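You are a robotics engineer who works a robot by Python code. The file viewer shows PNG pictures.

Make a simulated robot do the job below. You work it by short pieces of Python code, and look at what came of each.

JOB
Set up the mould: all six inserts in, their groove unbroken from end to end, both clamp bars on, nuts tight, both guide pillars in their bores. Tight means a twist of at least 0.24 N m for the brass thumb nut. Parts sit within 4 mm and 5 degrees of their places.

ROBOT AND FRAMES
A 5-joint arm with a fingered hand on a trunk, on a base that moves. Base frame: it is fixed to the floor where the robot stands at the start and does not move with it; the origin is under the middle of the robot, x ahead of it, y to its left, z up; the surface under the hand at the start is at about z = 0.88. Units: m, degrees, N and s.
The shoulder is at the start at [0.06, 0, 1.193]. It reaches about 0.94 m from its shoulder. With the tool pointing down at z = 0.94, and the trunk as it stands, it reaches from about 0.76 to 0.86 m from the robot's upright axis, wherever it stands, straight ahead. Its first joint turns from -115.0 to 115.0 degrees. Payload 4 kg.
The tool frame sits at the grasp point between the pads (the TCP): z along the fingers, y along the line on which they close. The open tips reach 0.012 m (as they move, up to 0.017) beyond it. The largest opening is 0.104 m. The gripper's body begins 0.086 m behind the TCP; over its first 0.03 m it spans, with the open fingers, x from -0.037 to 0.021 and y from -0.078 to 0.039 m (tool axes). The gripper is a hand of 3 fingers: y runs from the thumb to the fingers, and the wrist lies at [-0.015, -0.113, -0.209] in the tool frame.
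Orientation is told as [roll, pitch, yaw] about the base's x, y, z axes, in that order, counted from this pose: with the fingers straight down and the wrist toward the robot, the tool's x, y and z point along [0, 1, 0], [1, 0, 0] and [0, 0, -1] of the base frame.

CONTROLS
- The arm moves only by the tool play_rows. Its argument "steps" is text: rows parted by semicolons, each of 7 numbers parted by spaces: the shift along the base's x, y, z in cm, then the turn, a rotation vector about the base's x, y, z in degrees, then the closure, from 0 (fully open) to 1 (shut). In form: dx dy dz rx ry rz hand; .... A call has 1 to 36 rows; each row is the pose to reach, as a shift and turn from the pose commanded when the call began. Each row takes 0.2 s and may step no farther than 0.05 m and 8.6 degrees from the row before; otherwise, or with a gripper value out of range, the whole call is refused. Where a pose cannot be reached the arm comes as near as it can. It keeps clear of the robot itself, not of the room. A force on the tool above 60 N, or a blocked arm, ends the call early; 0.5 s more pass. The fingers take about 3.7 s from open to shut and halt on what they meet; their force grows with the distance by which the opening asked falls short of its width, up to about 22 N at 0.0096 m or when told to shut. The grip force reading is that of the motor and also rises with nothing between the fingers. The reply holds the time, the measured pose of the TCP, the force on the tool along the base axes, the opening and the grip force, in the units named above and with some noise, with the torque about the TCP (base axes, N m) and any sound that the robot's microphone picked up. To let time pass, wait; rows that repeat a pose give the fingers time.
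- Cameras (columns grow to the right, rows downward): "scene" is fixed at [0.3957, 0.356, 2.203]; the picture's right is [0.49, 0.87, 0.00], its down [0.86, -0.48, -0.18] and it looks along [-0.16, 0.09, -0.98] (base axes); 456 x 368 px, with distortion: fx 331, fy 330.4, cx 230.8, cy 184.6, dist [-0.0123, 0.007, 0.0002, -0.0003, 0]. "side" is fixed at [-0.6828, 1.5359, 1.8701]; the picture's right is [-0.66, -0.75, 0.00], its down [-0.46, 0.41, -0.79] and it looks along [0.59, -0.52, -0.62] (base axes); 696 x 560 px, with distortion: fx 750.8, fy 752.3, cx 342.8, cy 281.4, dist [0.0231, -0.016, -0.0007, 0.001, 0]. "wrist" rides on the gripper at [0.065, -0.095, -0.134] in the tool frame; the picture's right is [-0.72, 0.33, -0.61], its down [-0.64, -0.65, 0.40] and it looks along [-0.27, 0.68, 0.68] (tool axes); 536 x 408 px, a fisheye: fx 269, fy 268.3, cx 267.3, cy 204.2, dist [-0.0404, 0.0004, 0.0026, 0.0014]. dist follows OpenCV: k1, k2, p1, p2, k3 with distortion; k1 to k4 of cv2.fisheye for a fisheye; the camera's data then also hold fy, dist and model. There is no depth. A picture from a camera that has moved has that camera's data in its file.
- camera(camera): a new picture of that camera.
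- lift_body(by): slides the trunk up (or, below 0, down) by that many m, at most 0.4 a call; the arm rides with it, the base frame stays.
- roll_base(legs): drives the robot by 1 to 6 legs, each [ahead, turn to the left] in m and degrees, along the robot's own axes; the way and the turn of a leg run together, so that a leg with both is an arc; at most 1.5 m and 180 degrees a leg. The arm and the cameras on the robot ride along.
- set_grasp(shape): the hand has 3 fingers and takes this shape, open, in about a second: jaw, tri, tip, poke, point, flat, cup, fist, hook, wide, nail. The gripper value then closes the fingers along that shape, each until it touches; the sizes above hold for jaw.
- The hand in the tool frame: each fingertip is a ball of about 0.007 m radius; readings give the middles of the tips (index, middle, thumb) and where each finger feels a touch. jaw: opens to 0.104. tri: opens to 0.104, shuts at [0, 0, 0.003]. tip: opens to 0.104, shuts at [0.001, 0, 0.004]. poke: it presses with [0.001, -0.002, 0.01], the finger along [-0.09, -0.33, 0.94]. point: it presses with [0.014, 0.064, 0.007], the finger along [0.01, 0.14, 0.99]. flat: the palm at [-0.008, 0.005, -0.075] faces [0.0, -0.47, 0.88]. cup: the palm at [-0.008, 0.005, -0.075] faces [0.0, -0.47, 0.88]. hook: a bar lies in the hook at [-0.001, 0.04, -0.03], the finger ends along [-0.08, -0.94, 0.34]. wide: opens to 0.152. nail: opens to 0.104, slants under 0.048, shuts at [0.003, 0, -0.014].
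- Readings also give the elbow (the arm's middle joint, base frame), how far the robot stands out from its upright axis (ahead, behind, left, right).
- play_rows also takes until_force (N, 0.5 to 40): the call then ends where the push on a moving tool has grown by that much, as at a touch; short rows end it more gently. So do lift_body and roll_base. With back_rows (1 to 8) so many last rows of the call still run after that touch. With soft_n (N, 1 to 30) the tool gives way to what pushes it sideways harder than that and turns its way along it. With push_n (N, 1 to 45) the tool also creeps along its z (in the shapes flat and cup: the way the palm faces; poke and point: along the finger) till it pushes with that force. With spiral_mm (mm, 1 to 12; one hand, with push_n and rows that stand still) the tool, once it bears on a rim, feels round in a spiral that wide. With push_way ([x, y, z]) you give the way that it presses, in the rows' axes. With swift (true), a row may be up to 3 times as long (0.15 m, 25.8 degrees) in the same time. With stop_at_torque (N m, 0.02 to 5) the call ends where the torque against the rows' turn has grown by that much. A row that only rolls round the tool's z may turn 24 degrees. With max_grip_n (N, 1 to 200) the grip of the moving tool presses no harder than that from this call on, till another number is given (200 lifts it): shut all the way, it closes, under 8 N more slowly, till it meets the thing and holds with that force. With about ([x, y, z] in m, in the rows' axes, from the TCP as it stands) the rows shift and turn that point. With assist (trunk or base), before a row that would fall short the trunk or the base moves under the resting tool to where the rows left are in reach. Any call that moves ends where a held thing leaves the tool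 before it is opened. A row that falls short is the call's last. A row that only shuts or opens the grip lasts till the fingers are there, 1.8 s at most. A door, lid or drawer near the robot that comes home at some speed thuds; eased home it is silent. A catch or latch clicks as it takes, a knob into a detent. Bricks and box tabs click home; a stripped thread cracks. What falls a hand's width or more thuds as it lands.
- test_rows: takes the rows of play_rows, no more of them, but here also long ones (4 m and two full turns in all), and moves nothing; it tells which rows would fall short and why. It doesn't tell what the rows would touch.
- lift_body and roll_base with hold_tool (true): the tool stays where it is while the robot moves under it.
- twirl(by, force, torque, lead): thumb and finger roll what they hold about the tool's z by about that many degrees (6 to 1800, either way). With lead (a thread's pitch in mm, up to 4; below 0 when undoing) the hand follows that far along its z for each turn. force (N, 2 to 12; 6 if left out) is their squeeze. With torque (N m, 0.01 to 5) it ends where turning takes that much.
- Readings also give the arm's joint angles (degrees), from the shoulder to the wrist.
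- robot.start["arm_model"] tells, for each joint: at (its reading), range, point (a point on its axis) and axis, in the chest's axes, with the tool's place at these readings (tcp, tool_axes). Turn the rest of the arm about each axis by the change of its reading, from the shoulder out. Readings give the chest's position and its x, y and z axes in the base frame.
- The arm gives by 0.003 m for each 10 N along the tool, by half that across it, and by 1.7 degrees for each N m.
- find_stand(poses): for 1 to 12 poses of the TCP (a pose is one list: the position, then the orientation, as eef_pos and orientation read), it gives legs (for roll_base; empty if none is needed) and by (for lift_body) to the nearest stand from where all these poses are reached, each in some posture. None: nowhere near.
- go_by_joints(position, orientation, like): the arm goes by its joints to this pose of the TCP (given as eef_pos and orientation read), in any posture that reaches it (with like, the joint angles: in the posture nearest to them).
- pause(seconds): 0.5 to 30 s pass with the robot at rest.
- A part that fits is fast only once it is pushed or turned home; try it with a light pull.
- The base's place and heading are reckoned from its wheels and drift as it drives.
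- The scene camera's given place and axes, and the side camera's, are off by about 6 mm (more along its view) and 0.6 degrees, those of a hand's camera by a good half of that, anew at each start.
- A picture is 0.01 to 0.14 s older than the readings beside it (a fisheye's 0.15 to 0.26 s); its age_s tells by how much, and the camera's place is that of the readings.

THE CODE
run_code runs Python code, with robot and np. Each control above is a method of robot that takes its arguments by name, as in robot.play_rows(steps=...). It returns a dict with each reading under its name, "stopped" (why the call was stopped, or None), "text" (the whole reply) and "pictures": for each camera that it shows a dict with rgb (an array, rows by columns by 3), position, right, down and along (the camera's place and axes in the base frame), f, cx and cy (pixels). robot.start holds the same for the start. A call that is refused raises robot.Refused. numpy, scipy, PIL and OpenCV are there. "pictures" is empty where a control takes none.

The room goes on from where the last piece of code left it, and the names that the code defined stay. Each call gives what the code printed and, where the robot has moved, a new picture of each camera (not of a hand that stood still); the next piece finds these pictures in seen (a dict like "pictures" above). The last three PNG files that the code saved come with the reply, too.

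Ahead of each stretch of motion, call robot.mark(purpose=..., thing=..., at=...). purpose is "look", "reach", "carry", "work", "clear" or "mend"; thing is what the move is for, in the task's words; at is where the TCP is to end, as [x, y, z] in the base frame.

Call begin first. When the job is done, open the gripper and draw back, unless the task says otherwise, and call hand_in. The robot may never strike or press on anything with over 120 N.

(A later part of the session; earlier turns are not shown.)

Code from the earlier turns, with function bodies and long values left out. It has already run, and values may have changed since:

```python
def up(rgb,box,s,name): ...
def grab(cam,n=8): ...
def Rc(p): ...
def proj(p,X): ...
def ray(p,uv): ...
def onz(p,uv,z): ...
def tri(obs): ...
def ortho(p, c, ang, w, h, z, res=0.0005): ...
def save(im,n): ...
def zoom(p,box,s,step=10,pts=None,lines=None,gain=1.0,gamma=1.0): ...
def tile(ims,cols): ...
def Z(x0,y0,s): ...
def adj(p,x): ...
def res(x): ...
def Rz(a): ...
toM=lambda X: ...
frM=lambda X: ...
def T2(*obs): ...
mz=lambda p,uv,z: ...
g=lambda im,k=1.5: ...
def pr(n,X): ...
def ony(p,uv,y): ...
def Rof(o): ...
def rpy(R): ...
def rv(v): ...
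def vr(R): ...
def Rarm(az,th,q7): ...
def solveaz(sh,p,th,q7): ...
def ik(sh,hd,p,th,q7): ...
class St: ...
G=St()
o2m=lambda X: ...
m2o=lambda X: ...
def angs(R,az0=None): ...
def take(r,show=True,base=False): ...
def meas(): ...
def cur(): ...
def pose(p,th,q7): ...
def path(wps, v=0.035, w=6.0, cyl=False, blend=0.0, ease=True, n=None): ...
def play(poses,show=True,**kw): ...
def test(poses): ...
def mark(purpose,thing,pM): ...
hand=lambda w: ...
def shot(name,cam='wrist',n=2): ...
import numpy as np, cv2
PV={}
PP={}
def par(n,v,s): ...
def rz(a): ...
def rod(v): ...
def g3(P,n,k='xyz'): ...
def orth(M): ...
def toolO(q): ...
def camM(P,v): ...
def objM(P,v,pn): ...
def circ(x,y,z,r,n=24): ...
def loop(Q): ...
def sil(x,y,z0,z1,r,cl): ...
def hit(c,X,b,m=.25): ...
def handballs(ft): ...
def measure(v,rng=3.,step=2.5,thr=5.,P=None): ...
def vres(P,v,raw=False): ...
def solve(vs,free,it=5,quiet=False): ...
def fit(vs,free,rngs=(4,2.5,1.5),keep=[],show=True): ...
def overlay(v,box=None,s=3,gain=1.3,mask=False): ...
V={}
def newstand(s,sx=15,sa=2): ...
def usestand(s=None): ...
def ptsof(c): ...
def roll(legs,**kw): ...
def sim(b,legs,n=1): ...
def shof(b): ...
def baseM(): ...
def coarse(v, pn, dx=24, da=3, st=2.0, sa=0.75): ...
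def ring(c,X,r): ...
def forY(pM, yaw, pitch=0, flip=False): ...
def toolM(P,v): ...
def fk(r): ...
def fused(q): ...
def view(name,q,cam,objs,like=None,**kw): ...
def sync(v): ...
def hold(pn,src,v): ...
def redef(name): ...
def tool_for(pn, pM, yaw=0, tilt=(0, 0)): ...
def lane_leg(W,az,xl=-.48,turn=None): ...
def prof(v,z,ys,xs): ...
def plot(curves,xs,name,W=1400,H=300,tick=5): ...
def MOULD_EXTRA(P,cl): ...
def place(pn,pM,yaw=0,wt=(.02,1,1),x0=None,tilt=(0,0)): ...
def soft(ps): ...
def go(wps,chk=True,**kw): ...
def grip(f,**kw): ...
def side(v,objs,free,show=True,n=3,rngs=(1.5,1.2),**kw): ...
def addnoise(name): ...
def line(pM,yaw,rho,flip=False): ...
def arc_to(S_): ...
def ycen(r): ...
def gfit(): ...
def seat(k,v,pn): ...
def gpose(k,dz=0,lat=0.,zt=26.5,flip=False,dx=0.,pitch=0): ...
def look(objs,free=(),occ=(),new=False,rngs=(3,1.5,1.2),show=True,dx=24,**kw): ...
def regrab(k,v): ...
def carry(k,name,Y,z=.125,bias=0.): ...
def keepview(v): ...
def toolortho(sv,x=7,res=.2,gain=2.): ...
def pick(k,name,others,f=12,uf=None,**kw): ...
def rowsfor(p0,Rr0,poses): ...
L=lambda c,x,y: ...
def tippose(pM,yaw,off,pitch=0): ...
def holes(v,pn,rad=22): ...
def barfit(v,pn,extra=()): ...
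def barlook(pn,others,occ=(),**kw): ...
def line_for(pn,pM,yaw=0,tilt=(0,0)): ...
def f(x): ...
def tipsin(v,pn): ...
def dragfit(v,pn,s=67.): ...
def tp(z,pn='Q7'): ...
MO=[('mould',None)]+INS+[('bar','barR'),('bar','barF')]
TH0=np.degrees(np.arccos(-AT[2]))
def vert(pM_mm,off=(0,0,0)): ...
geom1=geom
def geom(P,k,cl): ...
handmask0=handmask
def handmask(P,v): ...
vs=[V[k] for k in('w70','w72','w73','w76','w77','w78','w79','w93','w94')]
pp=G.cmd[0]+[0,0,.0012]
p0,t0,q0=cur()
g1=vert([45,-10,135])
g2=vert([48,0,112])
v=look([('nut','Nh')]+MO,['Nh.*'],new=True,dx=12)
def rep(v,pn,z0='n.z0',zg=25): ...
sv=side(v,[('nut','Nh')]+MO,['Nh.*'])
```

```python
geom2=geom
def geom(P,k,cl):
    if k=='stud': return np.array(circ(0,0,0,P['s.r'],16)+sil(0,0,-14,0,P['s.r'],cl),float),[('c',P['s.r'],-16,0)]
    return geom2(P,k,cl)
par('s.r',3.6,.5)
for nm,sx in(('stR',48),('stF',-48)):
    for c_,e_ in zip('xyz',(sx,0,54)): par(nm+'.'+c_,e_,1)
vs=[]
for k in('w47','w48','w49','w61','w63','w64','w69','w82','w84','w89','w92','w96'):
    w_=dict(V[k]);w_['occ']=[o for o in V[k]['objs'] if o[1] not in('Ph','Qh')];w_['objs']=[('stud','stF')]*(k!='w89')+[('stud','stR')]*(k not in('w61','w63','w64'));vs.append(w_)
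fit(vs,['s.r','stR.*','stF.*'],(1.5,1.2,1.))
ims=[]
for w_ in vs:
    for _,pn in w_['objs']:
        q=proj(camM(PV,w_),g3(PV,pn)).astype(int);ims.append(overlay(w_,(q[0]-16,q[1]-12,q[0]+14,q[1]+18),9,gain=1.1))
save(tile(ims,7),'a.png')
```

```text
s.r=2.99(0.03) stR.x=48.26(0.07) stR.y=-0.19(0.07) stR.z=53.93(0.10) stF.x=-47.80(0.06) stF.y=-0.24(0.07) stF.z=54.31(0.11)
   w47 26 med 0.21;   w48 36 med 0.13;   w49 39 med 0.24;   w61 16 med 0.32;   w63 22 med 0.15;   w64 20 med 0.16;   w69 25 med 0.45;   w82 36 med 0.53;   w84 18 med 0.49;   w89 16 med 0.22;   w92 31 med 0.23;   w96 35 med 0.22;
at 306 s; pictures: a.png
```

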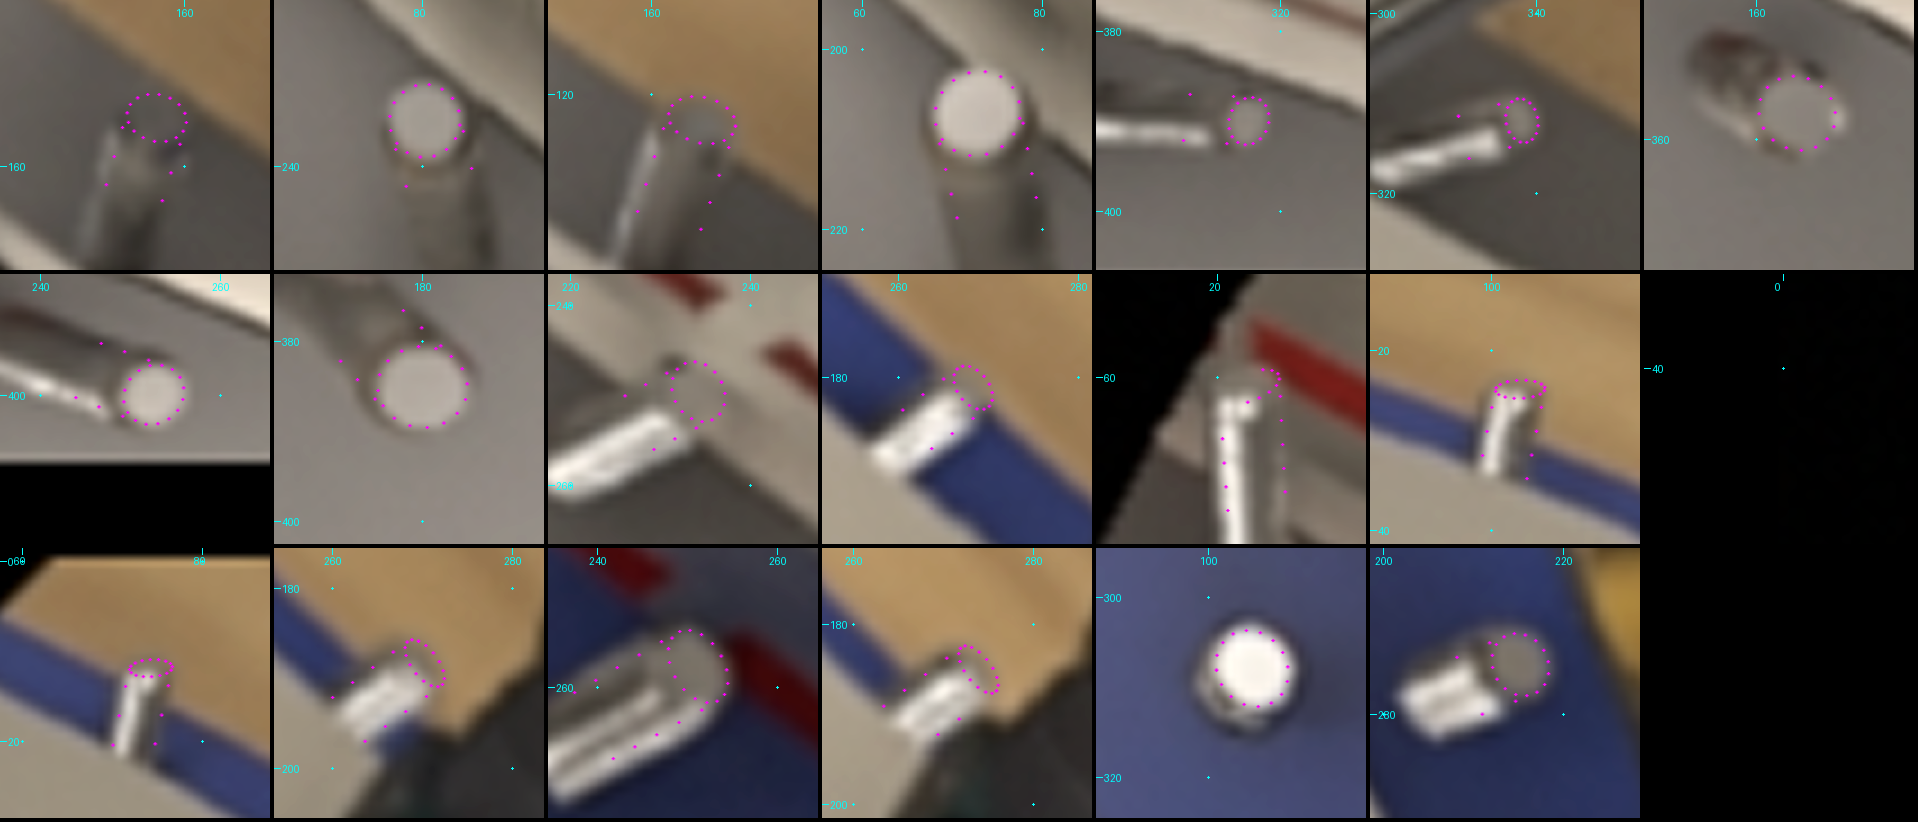

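```python
SR=np.array([48.25,-.2,0]);SF=np.array([-47.8,-.2,0])
npl=lambda S_,zb:place('Nh',S_+[0,0,zb-PV['n.z0']],0,wt=(1,1,0))
g1=npl(SR,58);print(g1,G.err)
go([(*g1,1.)],v=.008,w=2)
v=look([('nut','Nh')]+MO,['Nh.*'],rngs=(5,3,1.5,1.2),show=False);sv=side(v,[('nut','Nh')]+MO,['Nh.*']);rep(v,'Nh')
def nutpics(v,sv,S_,n='a.png'):
    q=proj(camM(PV,sv),S_+[0,0,65]).astype(int);save(tile([overlay(v,(200,210,300,310),7),overlay(sv,(q[0]-35,q[1]-35,q[0]+35,q[1]+35),10)],2),n)
nutpics(v,sv,SR)
```

```text
(array([0.1134, 1.0917, 0.9704]), np.float64(140.1724142084579), np.float64(-2.0956704471550167)) [-0.  0.  0.]
t 307.1 stop None | M [46.4 -1.7 88.9] rpyM [-1.4 -2.7 39.2] F [-0.2  0.5 -0.1] T [-0.04 -0.02 -0.01] w 0.026 gf 7.2 q [17.0, 45.5, 0.0, 90.4, 0.0, 4.5, -2.1]
    {'touch': [[-0.0003, 0.0161, 0.0039], None, [-0.0007, -0.0137, 0.0032]], "joints allow a turn about the tool's z of": [0.0, 0.0]}
    meas-cmd mm [-0.8 -1.7 -0.3] deg [-0.12  0.01 -0.16]
w97 tool M [47.6 -0.7 89.7] [-1.36 -2.76 39.37]
   held Nh [49.1  -0.46 59.98] [-0.87 -1.   75.92]
Nh.x=0.73(0.19) Nh.y=-0.40(0.21) Nh.z=-29.64(0.21) Nh.u=0.57(0.30) Nh.v=-0.55(0.39) v_w97.x=-0.22(0.04) v_w97.y=0.54(0.07) v_w97.z=-0.02(0.08) v_w97.u=0.03(0.03) v_w97.v=-0.07(0.05) v_w97.w=0.04(0.02)
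   w97 1116 med 0.21;   sdw97 719 med 0.17;
   held (with side) Nh [49.   -0.45 60.13] [-0.73 -1.05 75.92]
  bottom [49.04 -0.45 58.22] axis lean deg [-1.19 -0.07] grip centre in tool [-0.23  0.63  4.66] axis in tool [-0.66  1.79]
at 307 s; pictures: scene, wrist, side, a.png
```

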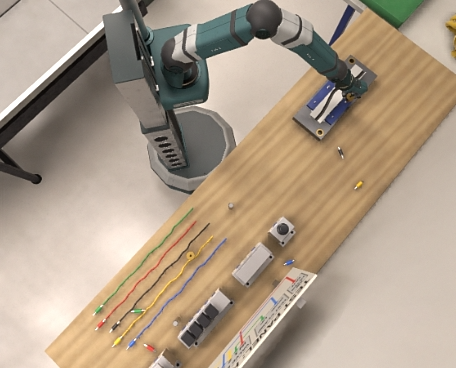

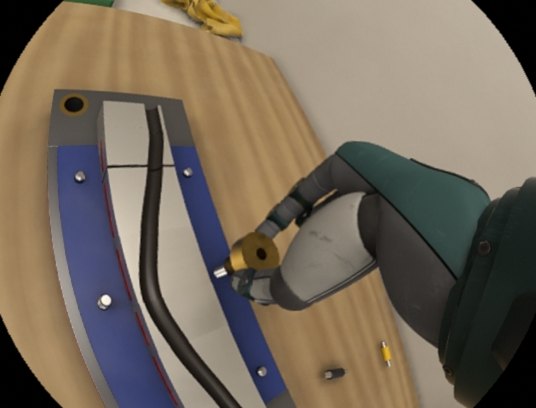

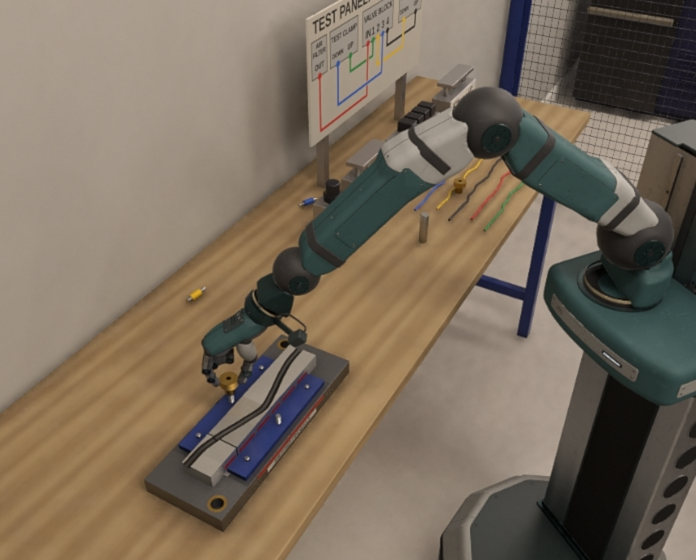

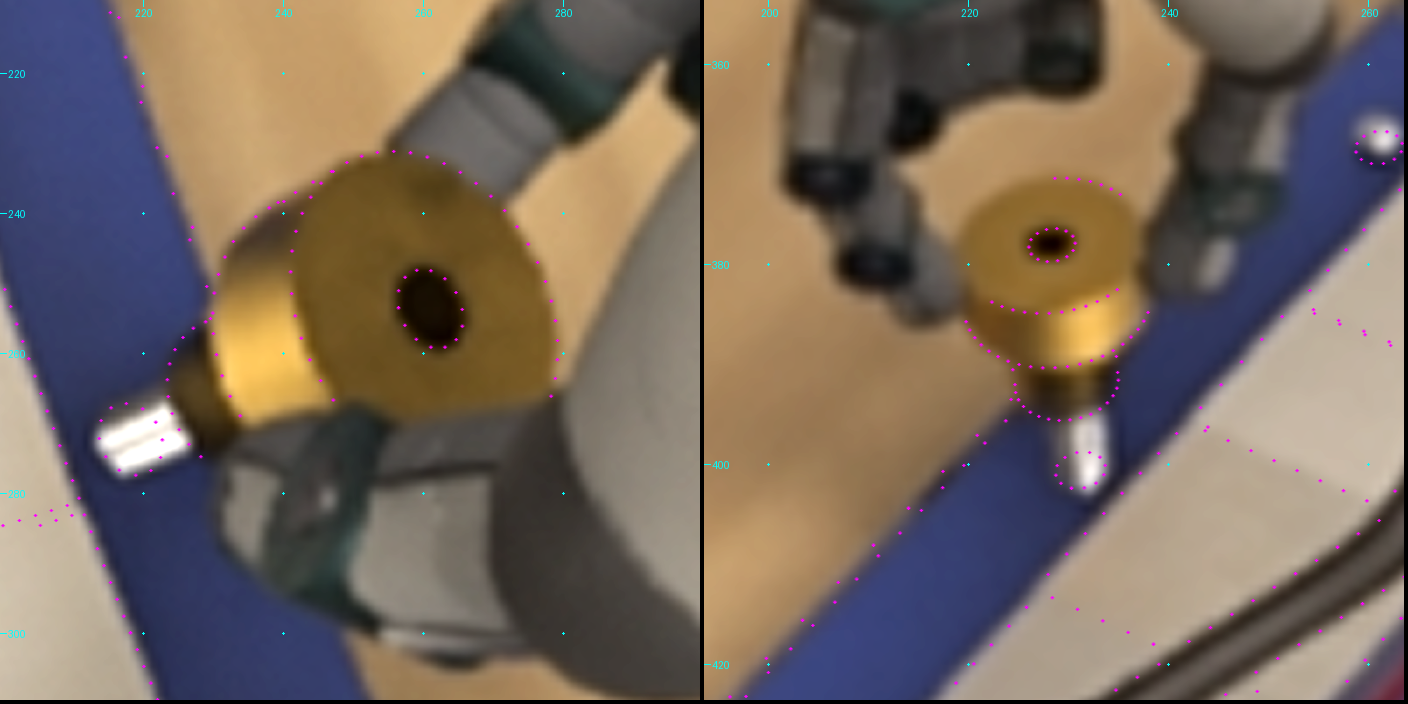

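```python
fit([V['w96'],V['sdw96'],v,sv],['Nh.*'],(1.5,1.2));rep(v,'Nh')
go([(*npl(SR,55.5),1.),(*npl(SR,42),1.)],v=.0012,w=.8,blend=0,ease=False,until_force=2)
v=look([('nut','Nh')]+MO,['Nh.*'],rngs=(5,3,1.5,1.2),show=False);sv=side(v,[('nut','Nh')]+MO,['Nh.*']);rep(v,'Nh');nutpics(v,sv,SR);print(G.r['text'])
```

```text
Nh.x=0.58(0.12) Nh.y=-0.06(0.15) Nh.z=-29.48(0.14) Nh.u=1.03(0.24) Nh.v=-0.39(0.27)
   w96 985 med 0.2;   sdw96 772 med 0.17;   w97 1115 med 0.2;   sdw97 720 med 0.17;
  bottom [48.65 -0.52 58.38] axis lean deg [-0.71 -0.02] grip centre in tool [-0.17  0.49  4.5 ] axis in tool [-0.93  2.19]
t 310.4 stop stopped in row 14: the force on the tool changed by as much as was asked; the commanded pose now lies on the row's line, as far along as the tool got | M [47.9 -0.1 74.2] rpyM [-1.2 -2.  39. ] F [-1.1  1.9 -2.1] T [-0.04  0.08 -0.02] w 0.027 gf 7.8 q [16.9, 47.3, 0.0, 89.6, 0.0, 4.1, -1.7]
    {'touch': [[-0.0005, 0.0158, 0.0034], None, [-0.0005, -0.0158, 0.0028]], "joints allow a turn about the tool's z of": [0.0, 0.0], 'stopped in row 14': "the force on the tool changed by as much as was asked; the commanded pose now lies on the row's line, as far along as the tool got"}
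w98 tool M [47.8 -0.1 74.5] [-1.12 -2.1  39.04]
   held Nh [47.71 -0.02 45.2 ] [-0.26  0.21 75.6 ]
Nh.x=0.34(0.23) Nh.y=0.74(0.26) Nh.z=-29.18(0.23) Nh.u=1.04(0.37) Nh.v=-0.20(0.45) v_w98.x=0.05(0.03) v_w98.y=-0.35(0.06) v_w98.z=-0.64(0.07) v_w98.u=0.01(0.03) v_w98.v=-0.09(0.04) v_w98.w=-0.02(0.02)
   w98 1133 med 0.21;   sdw98 707 med 0.17;
   held (with side) Nh [47.63 -0.06 45.3 ] [-0.32  0.27 75.6 ]
  bottom [47.63 -0.07 43.4 ] axis lean deg [0.01 0.39] grip centre in tool [ 0.37 -0.1   4.18] axis in tool [-0.83  2.35]
time: 310.4
eef_pos: [0.1135, 1.092, 0.9554]
orientation: [-1.2, -2.0, 58.8]
force: [-1.7, 1.4, -2.1]
ft_torque: [-0.06, 0.06, -0.02]
gripper_width: 0.027
grasp_force: 7.8
shape: tip
fingertips: [[0.0001, 0.0203, 0.003], [-0.009, -0.0027, -0.0585], [0.0002, -0.0197, 0.0031]]
touch: [[-0.0005, 0.0158, 0.0034], -, [-0.0005, -0.0158, 0.0028]]
joint angles: [16.9, 47.3, 0.0, 89.6, 0.0, 4.1, -1.7]
elbow: [-0.0868, 0.7572, 1.3924]
joints allow a turn about the tool's z of: [0.0, 0.0]
trunk travel left (down, up): [-0.706, 0.284]
robot x, y, heading: [-0.2476, 0.4647, 74.5]
stands out: [0.747, 0.286, 0.326, 0.326]
chest position: [-0.2491, 0.4656, 1.1925]
chest axes: [[0.2685, 0.9633, -0.0002], [-0.9633, 0.2685, -0.0002], [-0.0002, 0.0003, 1.0]]
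stopped in row 14: the force on the tool changed by as much as was asked; the commanded pose now lies on the row's line, as far along as the tool got
at 310 s; pictures: scene, wrist, side, a.png
```

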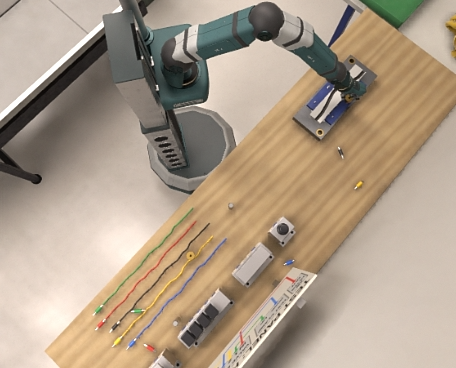

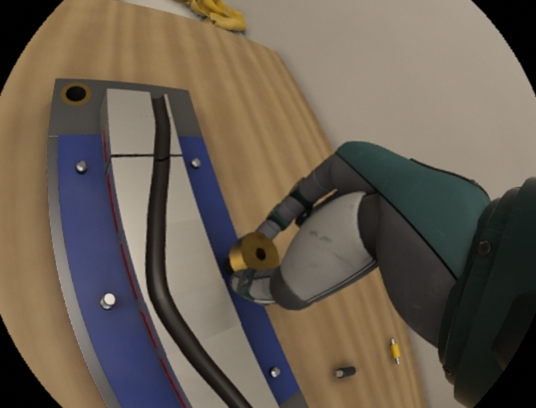

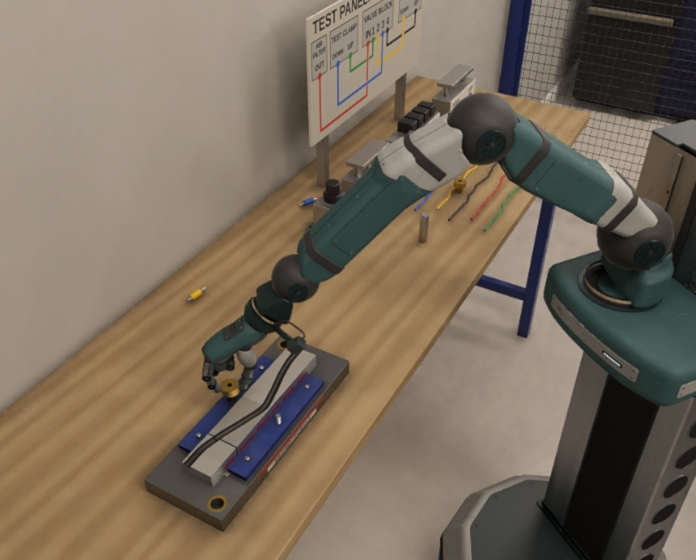

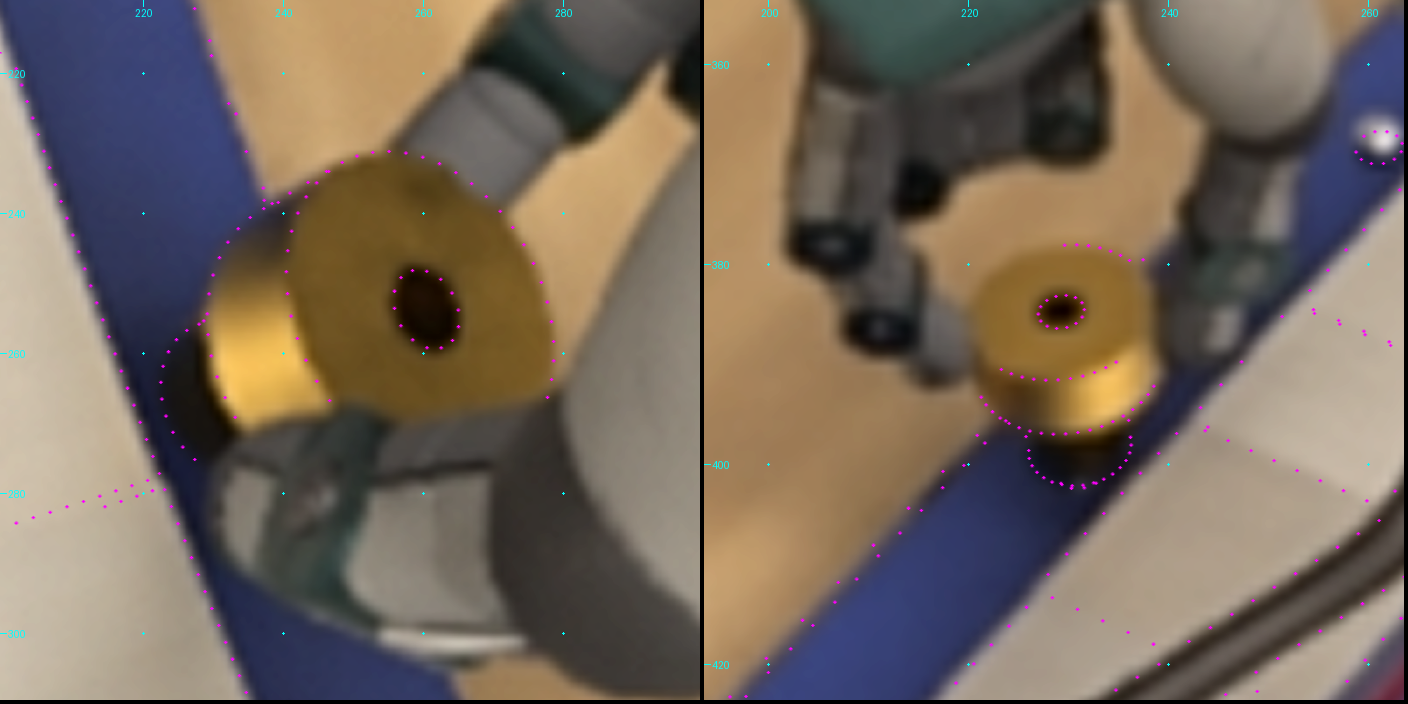

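```python
mark('work','brass thumb nut',[.048,0,.069])
r=take(robot.twirl(by=360,force=6,torque=.15,lead=1.25));print(r['text']);G.lost=True
def nutlook(pn,S_,zb):
    for c_,e_,s_ in zip('xyzuv',(S_[0],S_[1],zb-PV['n.z0'],0,0),(.5,.5,3,1,1)): par(pn+'.'+c_,e_,s_)
    ob=[('nut',pn)]+[o for o in MO if o[1]!=pn]
    v=look(ob,[pn+'.*'],rngs=(5,3,1.5,1.2),show=False);sv=side(v,ob,[pn+'.*'],show=False);rep(v,pn);nutpics(v,sv,S_);return v
v=nutlook('nR',SR,42.2)
```

```text
t 330.9 stop None | M [47.8 -1.6 73.3] rpyM [-1.1 -2.  39. ] F [0.5 0.3 0.4] T [0.03 0.01 0.  ] w 0.0328 gf 0.0 q [17.0, 47.4, 0.0, 89.6, 0.0, 3.9, -1.7]
    {'fingers rolled': 361.0, 'strokes': 10}
time: 330.9
eef_pos: [0.1139, 1.0906, 0.9545]
orientation: [-1.1, -2.0, 58.8]
force: [0.4, 0.5, 0.4]
ft_torque: [0.02, 0.02, 0.0]
gripper_width: 0.0328
grasp_force: 0.0
shape: tip
fingertips: [[0.0053, 0.0246, 0.0038], [-0.0089, -0.0034, -0.0508], [-0.0052, -0.024, 0.004]]
joint angles: [17.0, 47.4, 0.0, 89.6, 0.0, 3.9, -1.7]
elbow: [-0.0867, 0.7544, 1.3914]
trunk travel left (down, up): [-0.706, 0.284]
robot x, y, heading: [-0.2476, 0.4647, 74.5]
stands out: [0.751, 0.286, 0.326, 0.326]
chest position: [-0.2489, 0.4653, 1.1925]
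chest axes: [[0.2686, 0.9633, -0.0001], [-0.9633, 0.2686, 0.0], [0.0, 0.0001, 1.0]]
fingers rolled: 361.0
strokes: 10
w99 tool M [48.7 -0.9 74.1] [-1.13 -2.23 39.  ]
  bottom [48.01 -0.1  41.37] axis lean deg [-0.1   0.42] grip centre in tool [ 1.34 -0.19  5.83] axis in tool [-0.74  2.41]
at 331 s; pictures: scene, wrist, side, a.png
```

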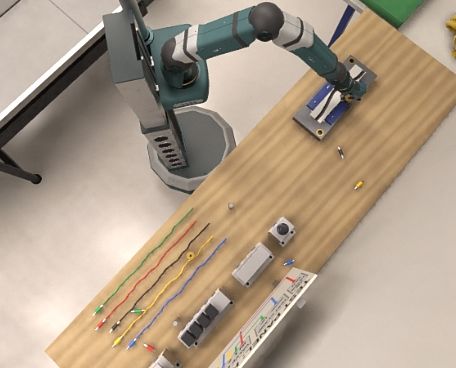

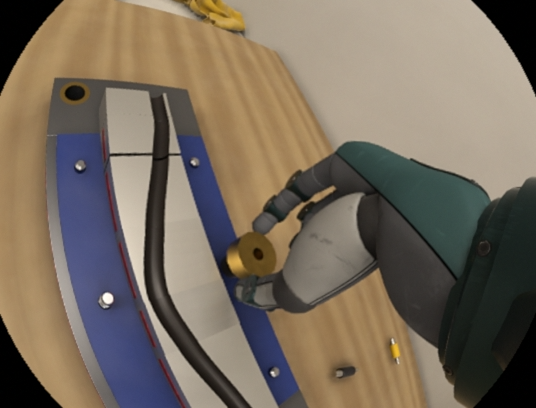

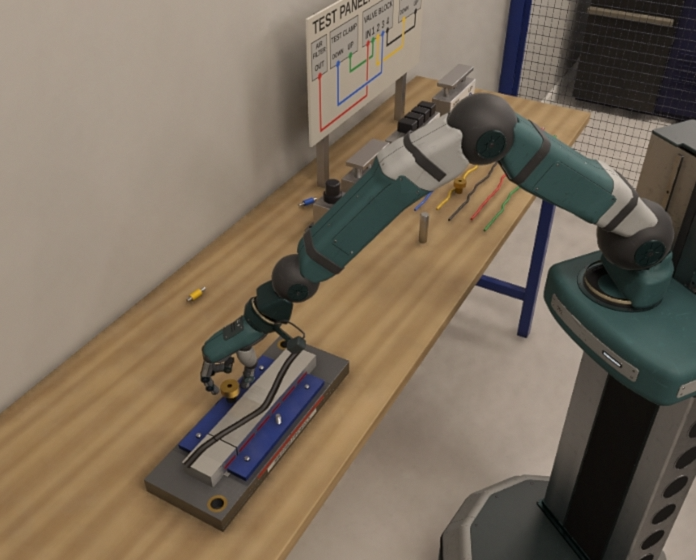

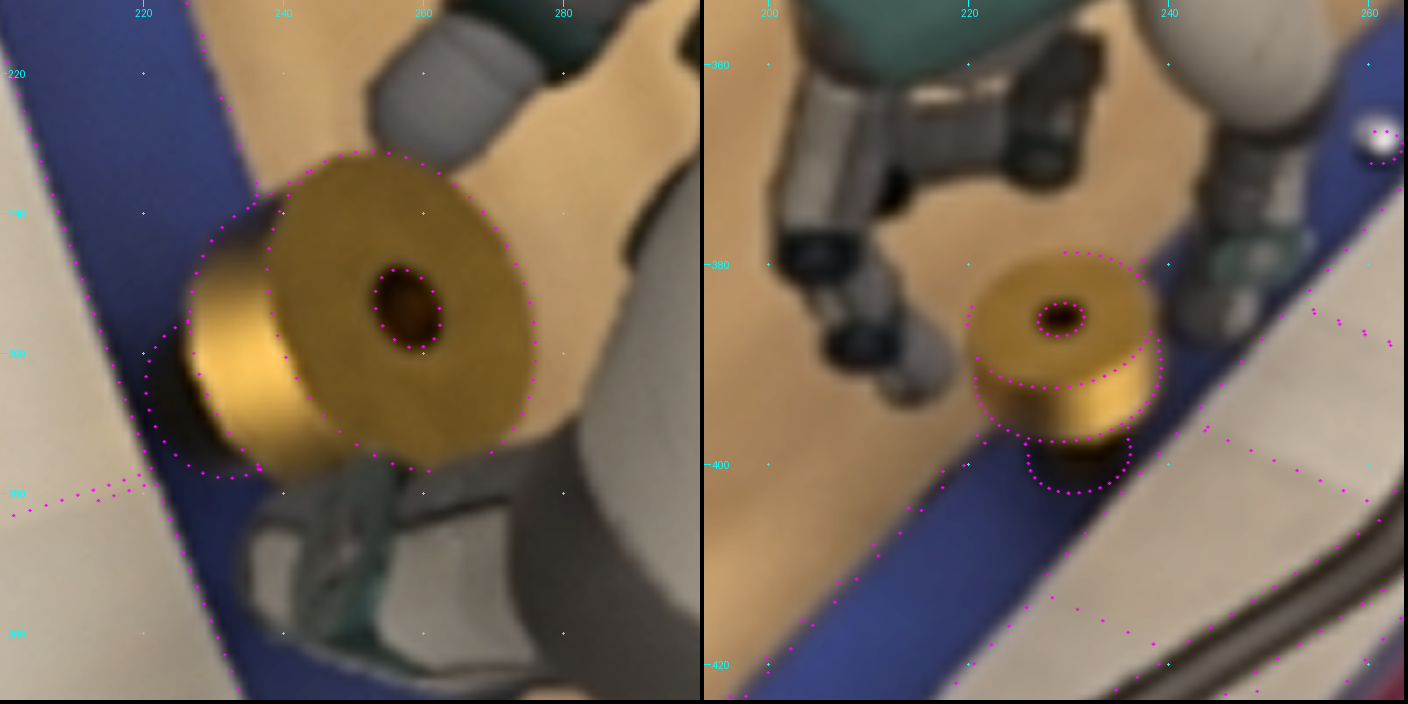

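```python
SR=np.array([48.05,-.15,0]);G.h=hand(.034)
go([(*vert(SR+[0,0,43.3+26],(0,0,3.6)),G.h)],v=.003,w=1.5)
r=take(robot.twirl(by=1080,force=7,torque=.32,lead=1.25));print(r['text']);G.lost=True
v=nutlook('nR',SR,38.5)
```

```text
t 332.0 stop None | M [47.7 -1.5 72.8] rpyM [-0.1  0.  37.6] F [ 0.4 -0.   0.5] T [-0.01 -0.03  0.  ] w 0.0332 gf 0.1 q [17.0, 48.0, 0.0, 87.9, 0.0, 7.1, 0.0]
    {"joints allow a turn about the tool's z of": [0.0, 0.0]}
    meas-cmd mm [ 0.1 -1.4 -0.1] deg [-0.05 -0.08  0.04]
t 377.0 stop the wrist has no room to roll | M [47.3 -0.  70.2] rpyM [ 0.3  0.1 37.2] F [ 0.8 -0.4  0.4] T [-0.01 -0.03  0.04] w 0.0267 gf 9.2 q [17.0, 48.4, 0.0, 87.5, 0.0, 7.1, 0.5]
    {'mean force': [0.3, 0.4, 0.26], 'touch': [[-0.0003, 0.0162, 0.0036], None, [0.0, -0.0155, 0.0038]], 'fingers rolled': 791.0, 'strokes': 19}
time: 377.0
eef_pos: [0.1129, 1.0919, 0.9514]
orientation: [0.3, 0.1, 57.0]
force: [0.9, -0.1, 0.4]
mean force: [0.3, 0.4, 0.26]
ft_torque: [0.0, -0.03, 0.04]
gripper_width: 0.0267
grasp_force: 9.2
shape: tip
fingertips: [[0.0003, 0.0197, 0.0043], [-0.0085, -0.004, -0.0568], [-0.0001, -0.0209, 0.003]]
touch: [[-0.0003, 0.0162, 0.0036], -, [0.0, -0.0155, 0.0038]]
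joint angles: [17.0, 48.4, 0.0, 87.5, 0.0, 7.1, 0.5]
elbow: [-0.0833, 0.7586, 1.389]
trunk travel left (down, up): [-0.706, 0.284]
robot x, y, heading: [-0.2476, 0.4647, 74.5]
stands out: [0.748, 0.286, 0.326, 0.326]
chest position: [-0.2489, 0.4654, 1.1925]
chest axes: [[0.2686, 0.9632, -0.0001], [-0.9632, 0.2686, 0.0], [0.0, 0.0001, 1.0]]
fingers rolled: 791.0
strokes: 19
stopped: the wrist has no room to roll
w100 tool M [48.   0.4 70.3] [ 0.16 -0.19 37.22]
  bottom [47.63 -0.31 37.72] axis lean deg [0.16 0.76] grip centre in tool [-0.08 -0.46  5.72] axis in tool [0.67 0.77]
at 377 s; pictures: scene, wrist, side, a.png
```

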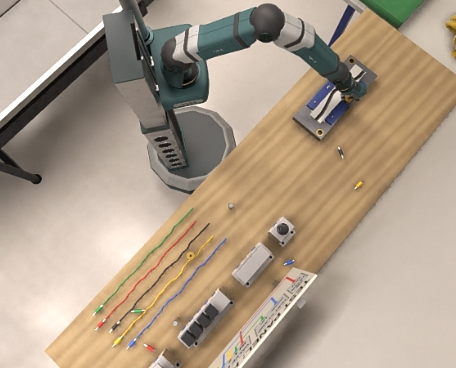

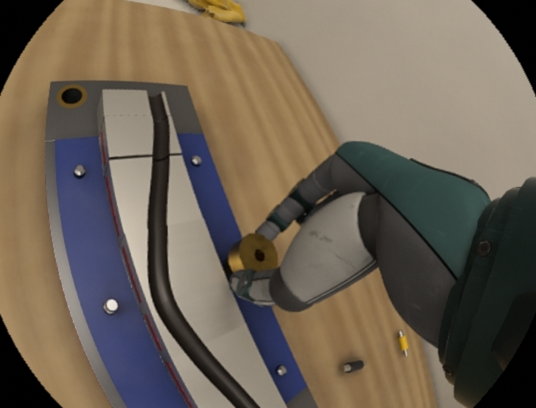

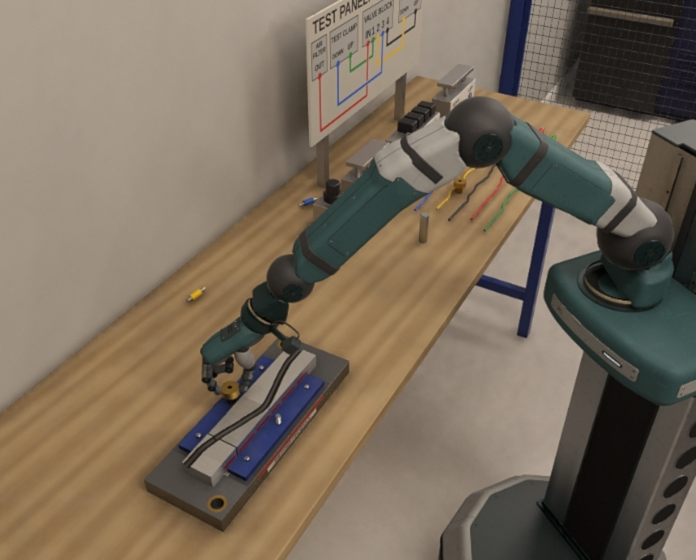

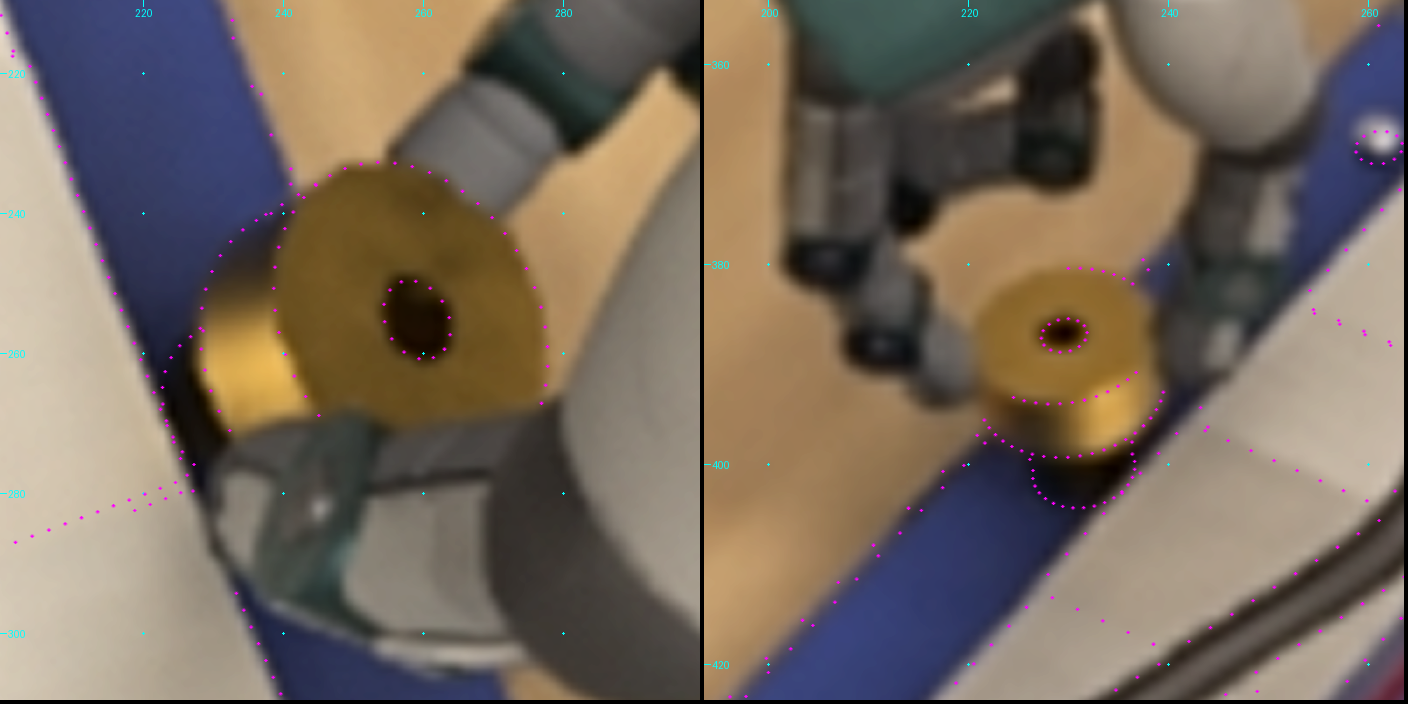

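```python
TOFF=np.array([0,-.5,3.6]);p,R=toolM(PV,v);PC=p+R@TOFF;yaw0=np.degrees(np.arctan2(R[1,1],R[0,1]));print(PC,yaw0)
G.h=1.
play([(*G.cmd,1.)],max_grip_n=17);print(G.r['fingertips'])
def turn(y0,y1,step=1.5,**kw):
    ps=[(*pose(*tippose(PC,y,TOFF)),G.h) for y in np.linspace(y0,y1,int(np.ceil(abs(y1-y0)/step))+1)[1:]]
    assert test(ps);r=play(ps,**kw);print(G.r['fingertips']);return r
r=turn(yaw0,yaw0-18,stop_at_torque=.25)
```

```text
[47.62    0.075  66.7497] 37.218246403458046
t 377.6 stop None | M [48.  -1.3 71.5] rpyM [ 0.3  0.1 37.2] F [ 0.9 -0.7  0.5] T [ 0.04 -0.03 -0.07] w 0.0266 gf 16.8 q [17.1, 48.4, 0.0, 87.6, 0.0, 7.1, 0.5]
    {'mean force': [0.78, -0.04, 0.52], 'touch': [[0.0028, 0.0158, 0.0036], None, [0.0015, -0.0155, 0.0031]], "joints allow a turn about the tool's z of": [0.0, 0.0]}
    meas-cmd mm [ 0.6 -1.6  1.2] deg [-0.16  0.28  0.02]
[[0.0018, 0.0205, 0.0035], [-0.0071, -0.0031, -0.0584], [0.0011, -0.0192, 0.0032]]
12 rows: every row is in reach
t 381.7 stop stopped in row 11: the torque grew by the amount asked; the commanded pose is now the measured one | M [46.4  2.  70.5] rpyM [11.3  0.2 22.4] F [ 3.5 -3.9 -0.1] T [-0.01 -0.02  0.26] w 0.024 gf 17.2 q [17.6, 47.8, 0.0, 90.1, 0.0, 3.8, 18.3]
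    {'touch': [[-0.0009, 0.0165, 0.0029], None, [-0.002, -0.0146, 0.0033]], "joints allow a turn about the tool's z of": [0.0, 0.0], 'stopped in row 11': 'the torque grew by the amount asked; the commanded pose is now the measured one'}
[[-0.0003, 0.02, 0.0048], [-0.0071, -0.0031, -0.0584], [-0.0027, -0.0199, 0.0034]]
at 382 s; pictures: scene, wrist, side
```

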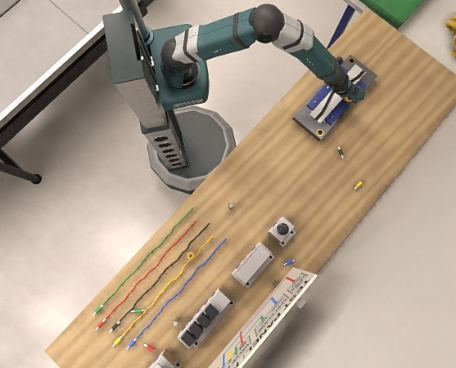

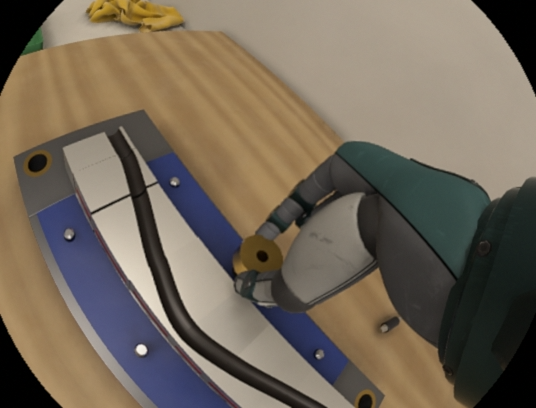

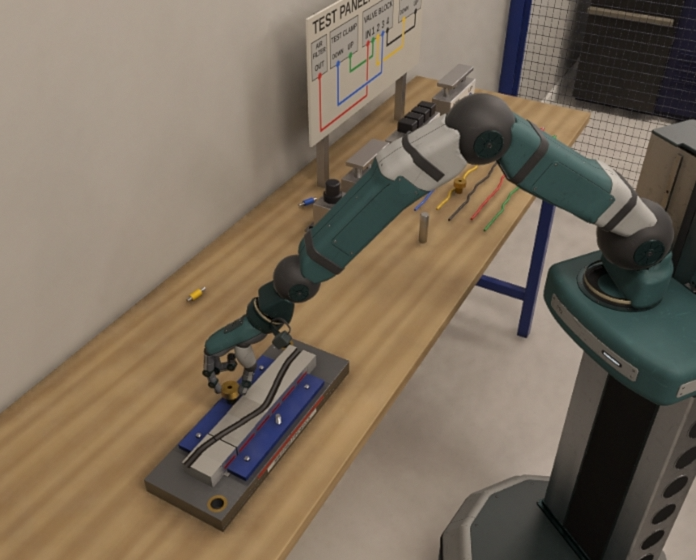

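```python
y1=22.4;G.cmd=pose(*tippose(PC,y1,TOFF));PC=PC+rz(y1)@[0,-.6,0]
r=turn(y1,y1-10,step=1.,stop_at_torque=.09)
take(robot.pause(seconds=.5));print(G.r['text'])
```

```text
10 rows: every row is in reach
t 383.9 stop None | M [47.   2.7 70.8] rpyM [19.3  0.2 12.7] F [1.4 6.8 0.7] T [ 0.03 -0.01  0.22] w 0.0232 gf 16.6 q [18.0, 47.2, 0.0, 93.4, 0.0, -1.6, 30.5]
    {'touch': [[-0.0014, 0.0156, 0.0037], None, [0.002, -0.0135, 0.0022]], "joints allow a turn about the tool's z of": [0.0, 0.0]}
    meas-cmd mm [-2.9  3.4  0.7] deg [-0.14  0.15  0.34]
[[-0.0002, 0.0194, 0.0038], [-0.0071, -0.0031, -0.0584], [0.0018, -0.0184, 0.0031]]
t 384.4 stop None | M [47.3  2.  70.6] rpyM [19.5  0.3 12.7] F [ 1.3  6.2 -0.2] T [ 0.03 -0.04  0.12] w 0.0241 gf 17.2 q [18.1, 47.3, 0.0, 93.3, 0.0, -1.5, 30.6]
    {'mean force': [-0.73, 6.73, 0.52], 'touch': [[0.0, 0.0148, 0.0035], None, [0.0021, -0.0139, 0.0024]]}
time: 384.4
eef_pos: [0.1122, 1.0938, 0.9518]
orientation: [19.5, 0.3, 32.5]
force: [-0.9, 6.3, -0.2]
mean force: [-0.73, 6.73, 0.52]
ft_torque: [0.04, -0.03, 0.12]
gripper_width: 0.0241
grasp_force: 17.2
shape: tip
fingertips: [[0.0007, 0.0191, 0.0029], [-0.0071, -0.0031, -0.0584], [0.0031, -0.0197, 0.003]]
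touch: [[0.0, 0.0148, 0.0035], -, [0.0021, -0.0139, 0.0024]]
joint angles: [18.1, 47.3, 0.0, 93.3, 0.0, -1.5, 30.6]
elbow: [-0.0796, 0.755, 1.3964]
trunk travel left (down, up): [-0.706, 0.284]
robot x, y, heading: [-0.2476, 0.4647, 74.5]
stands out: [0.738, 0.286, 0.326, 0.326]
chest position: [-0.249, 0.4666, 1.193]
chest axes: [[0.2687, 0.9632, -0.0007], [-0.9632, 0.2687, -0.0003], [-0.0001, 0.0008, 1.0]]
at 384 s; pictures: scene, wrist, side
```

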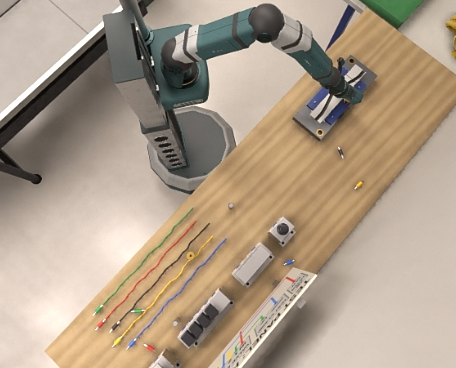

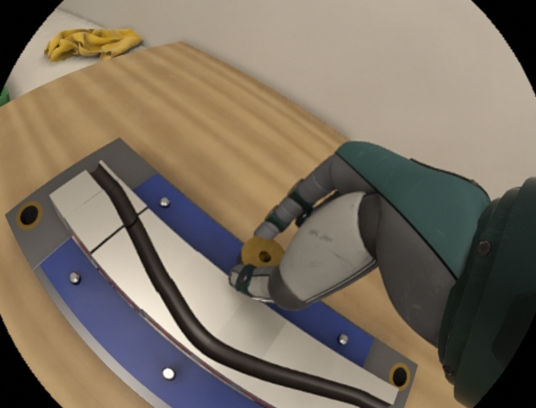

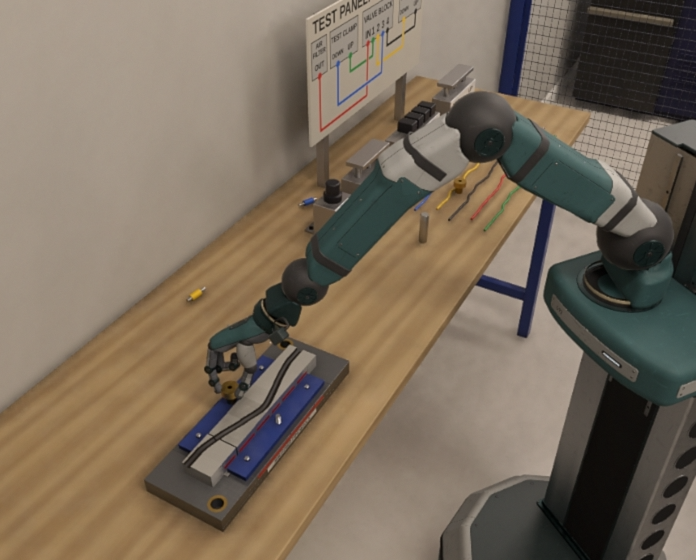

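```python
G.lost=True;v=nutlook('nR',SR,37.8);tipsin(v,'nR')
play([(*G.cmd,hand(.038))])
PC=SR+[0,0,65.6]
ys=[14,17,22,28,34,40,46,50,52,51,49,47]
ps=[(*pose(*tippose(PC+[0,0,1.*(i<4)],y,TOFF)),hand(.038)) for i,y in enumerate(ys)]
if test(ps): play(soft(ps))
v=nutlook('nR',SR,37.8);tipsin(v,'nR');print(G.r['fingertips'])
```

```text
w101 tool M [46.6  3.5 70.2] [19.42  0.05 12.52]
  bottom [47.74 -0.15 37.99] axis lean deg [-0.1   0.58] grip centre in tool [-5.09  0.35  3.77] axis in tool [19.6  -0.01]
tool [46.59  3.51 70.15] [19.42  0.04 12.52] tips in nR [[17.2, 9.1, 27.8], [1.7, -23.4, 82.7], [-21.2, 2.9, 28.5]]
t 386.4 stop None | M [46.8  2.8 70.5] rpyM [19.5  0.4 12.6] F [-0.7 -0.1 -0.1] T [-0.02  0.01 -0.07] w 0.0392 gf 0.1 q [18.0, 47.4, 0.0, 93.2, 0.0, -1.4, 30.7]
    {'mean force': [0.61, 0.44, 0.35], "joints allow a turn about the tool's z of": [0.0, 0.0]}
    meas-cmd mm [ 0.5 -0.6  0.4] deg [-0.13  0.35  0.12]
12 rows: every row is in reach
t 389.3 stop None | M [47.  -2.7 70.2] rpyM [-6.6  0.3 46.8] F [-0.3 -0.1  1.2] T [-0.03  0.    0.03] w 0.0392 gf 0.0 q [16.6, 48.4, 0.0, 87.6, 0.0, 6.8, -10.9]
    {"joints allow a turn about the tool's z of": [0.0, 0.0]}
    meas-cmd mm [ 0.  -3.4  1. ] deg [-0.25  0.18 -0.16]
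w102 tool M [48.7 -2.2 69. ] [-6.73  0.14 46.78]
  bottom [47.83  0.11 37.88] axis lean deg [-0.19  0.04] grip centre in tool [2.81 1.08 3.96] axis in tool [-6.55 -0.24]
tool [48.7  -2.24 69.05] [-6.73  0.14 46.78] tips in nR [[20.0, 17.4, 25.4], [0.7, -6.8, 77.1], [-16.3, -22.5, 26.2]]
[[0.0001, 0.0275, 0.0038], [-0.0083, -0.0036, -0.0472], [-0.0008, -0.0265, 0.0033]]
at 389 s; pictures: scene, wrist, side, a.png
```

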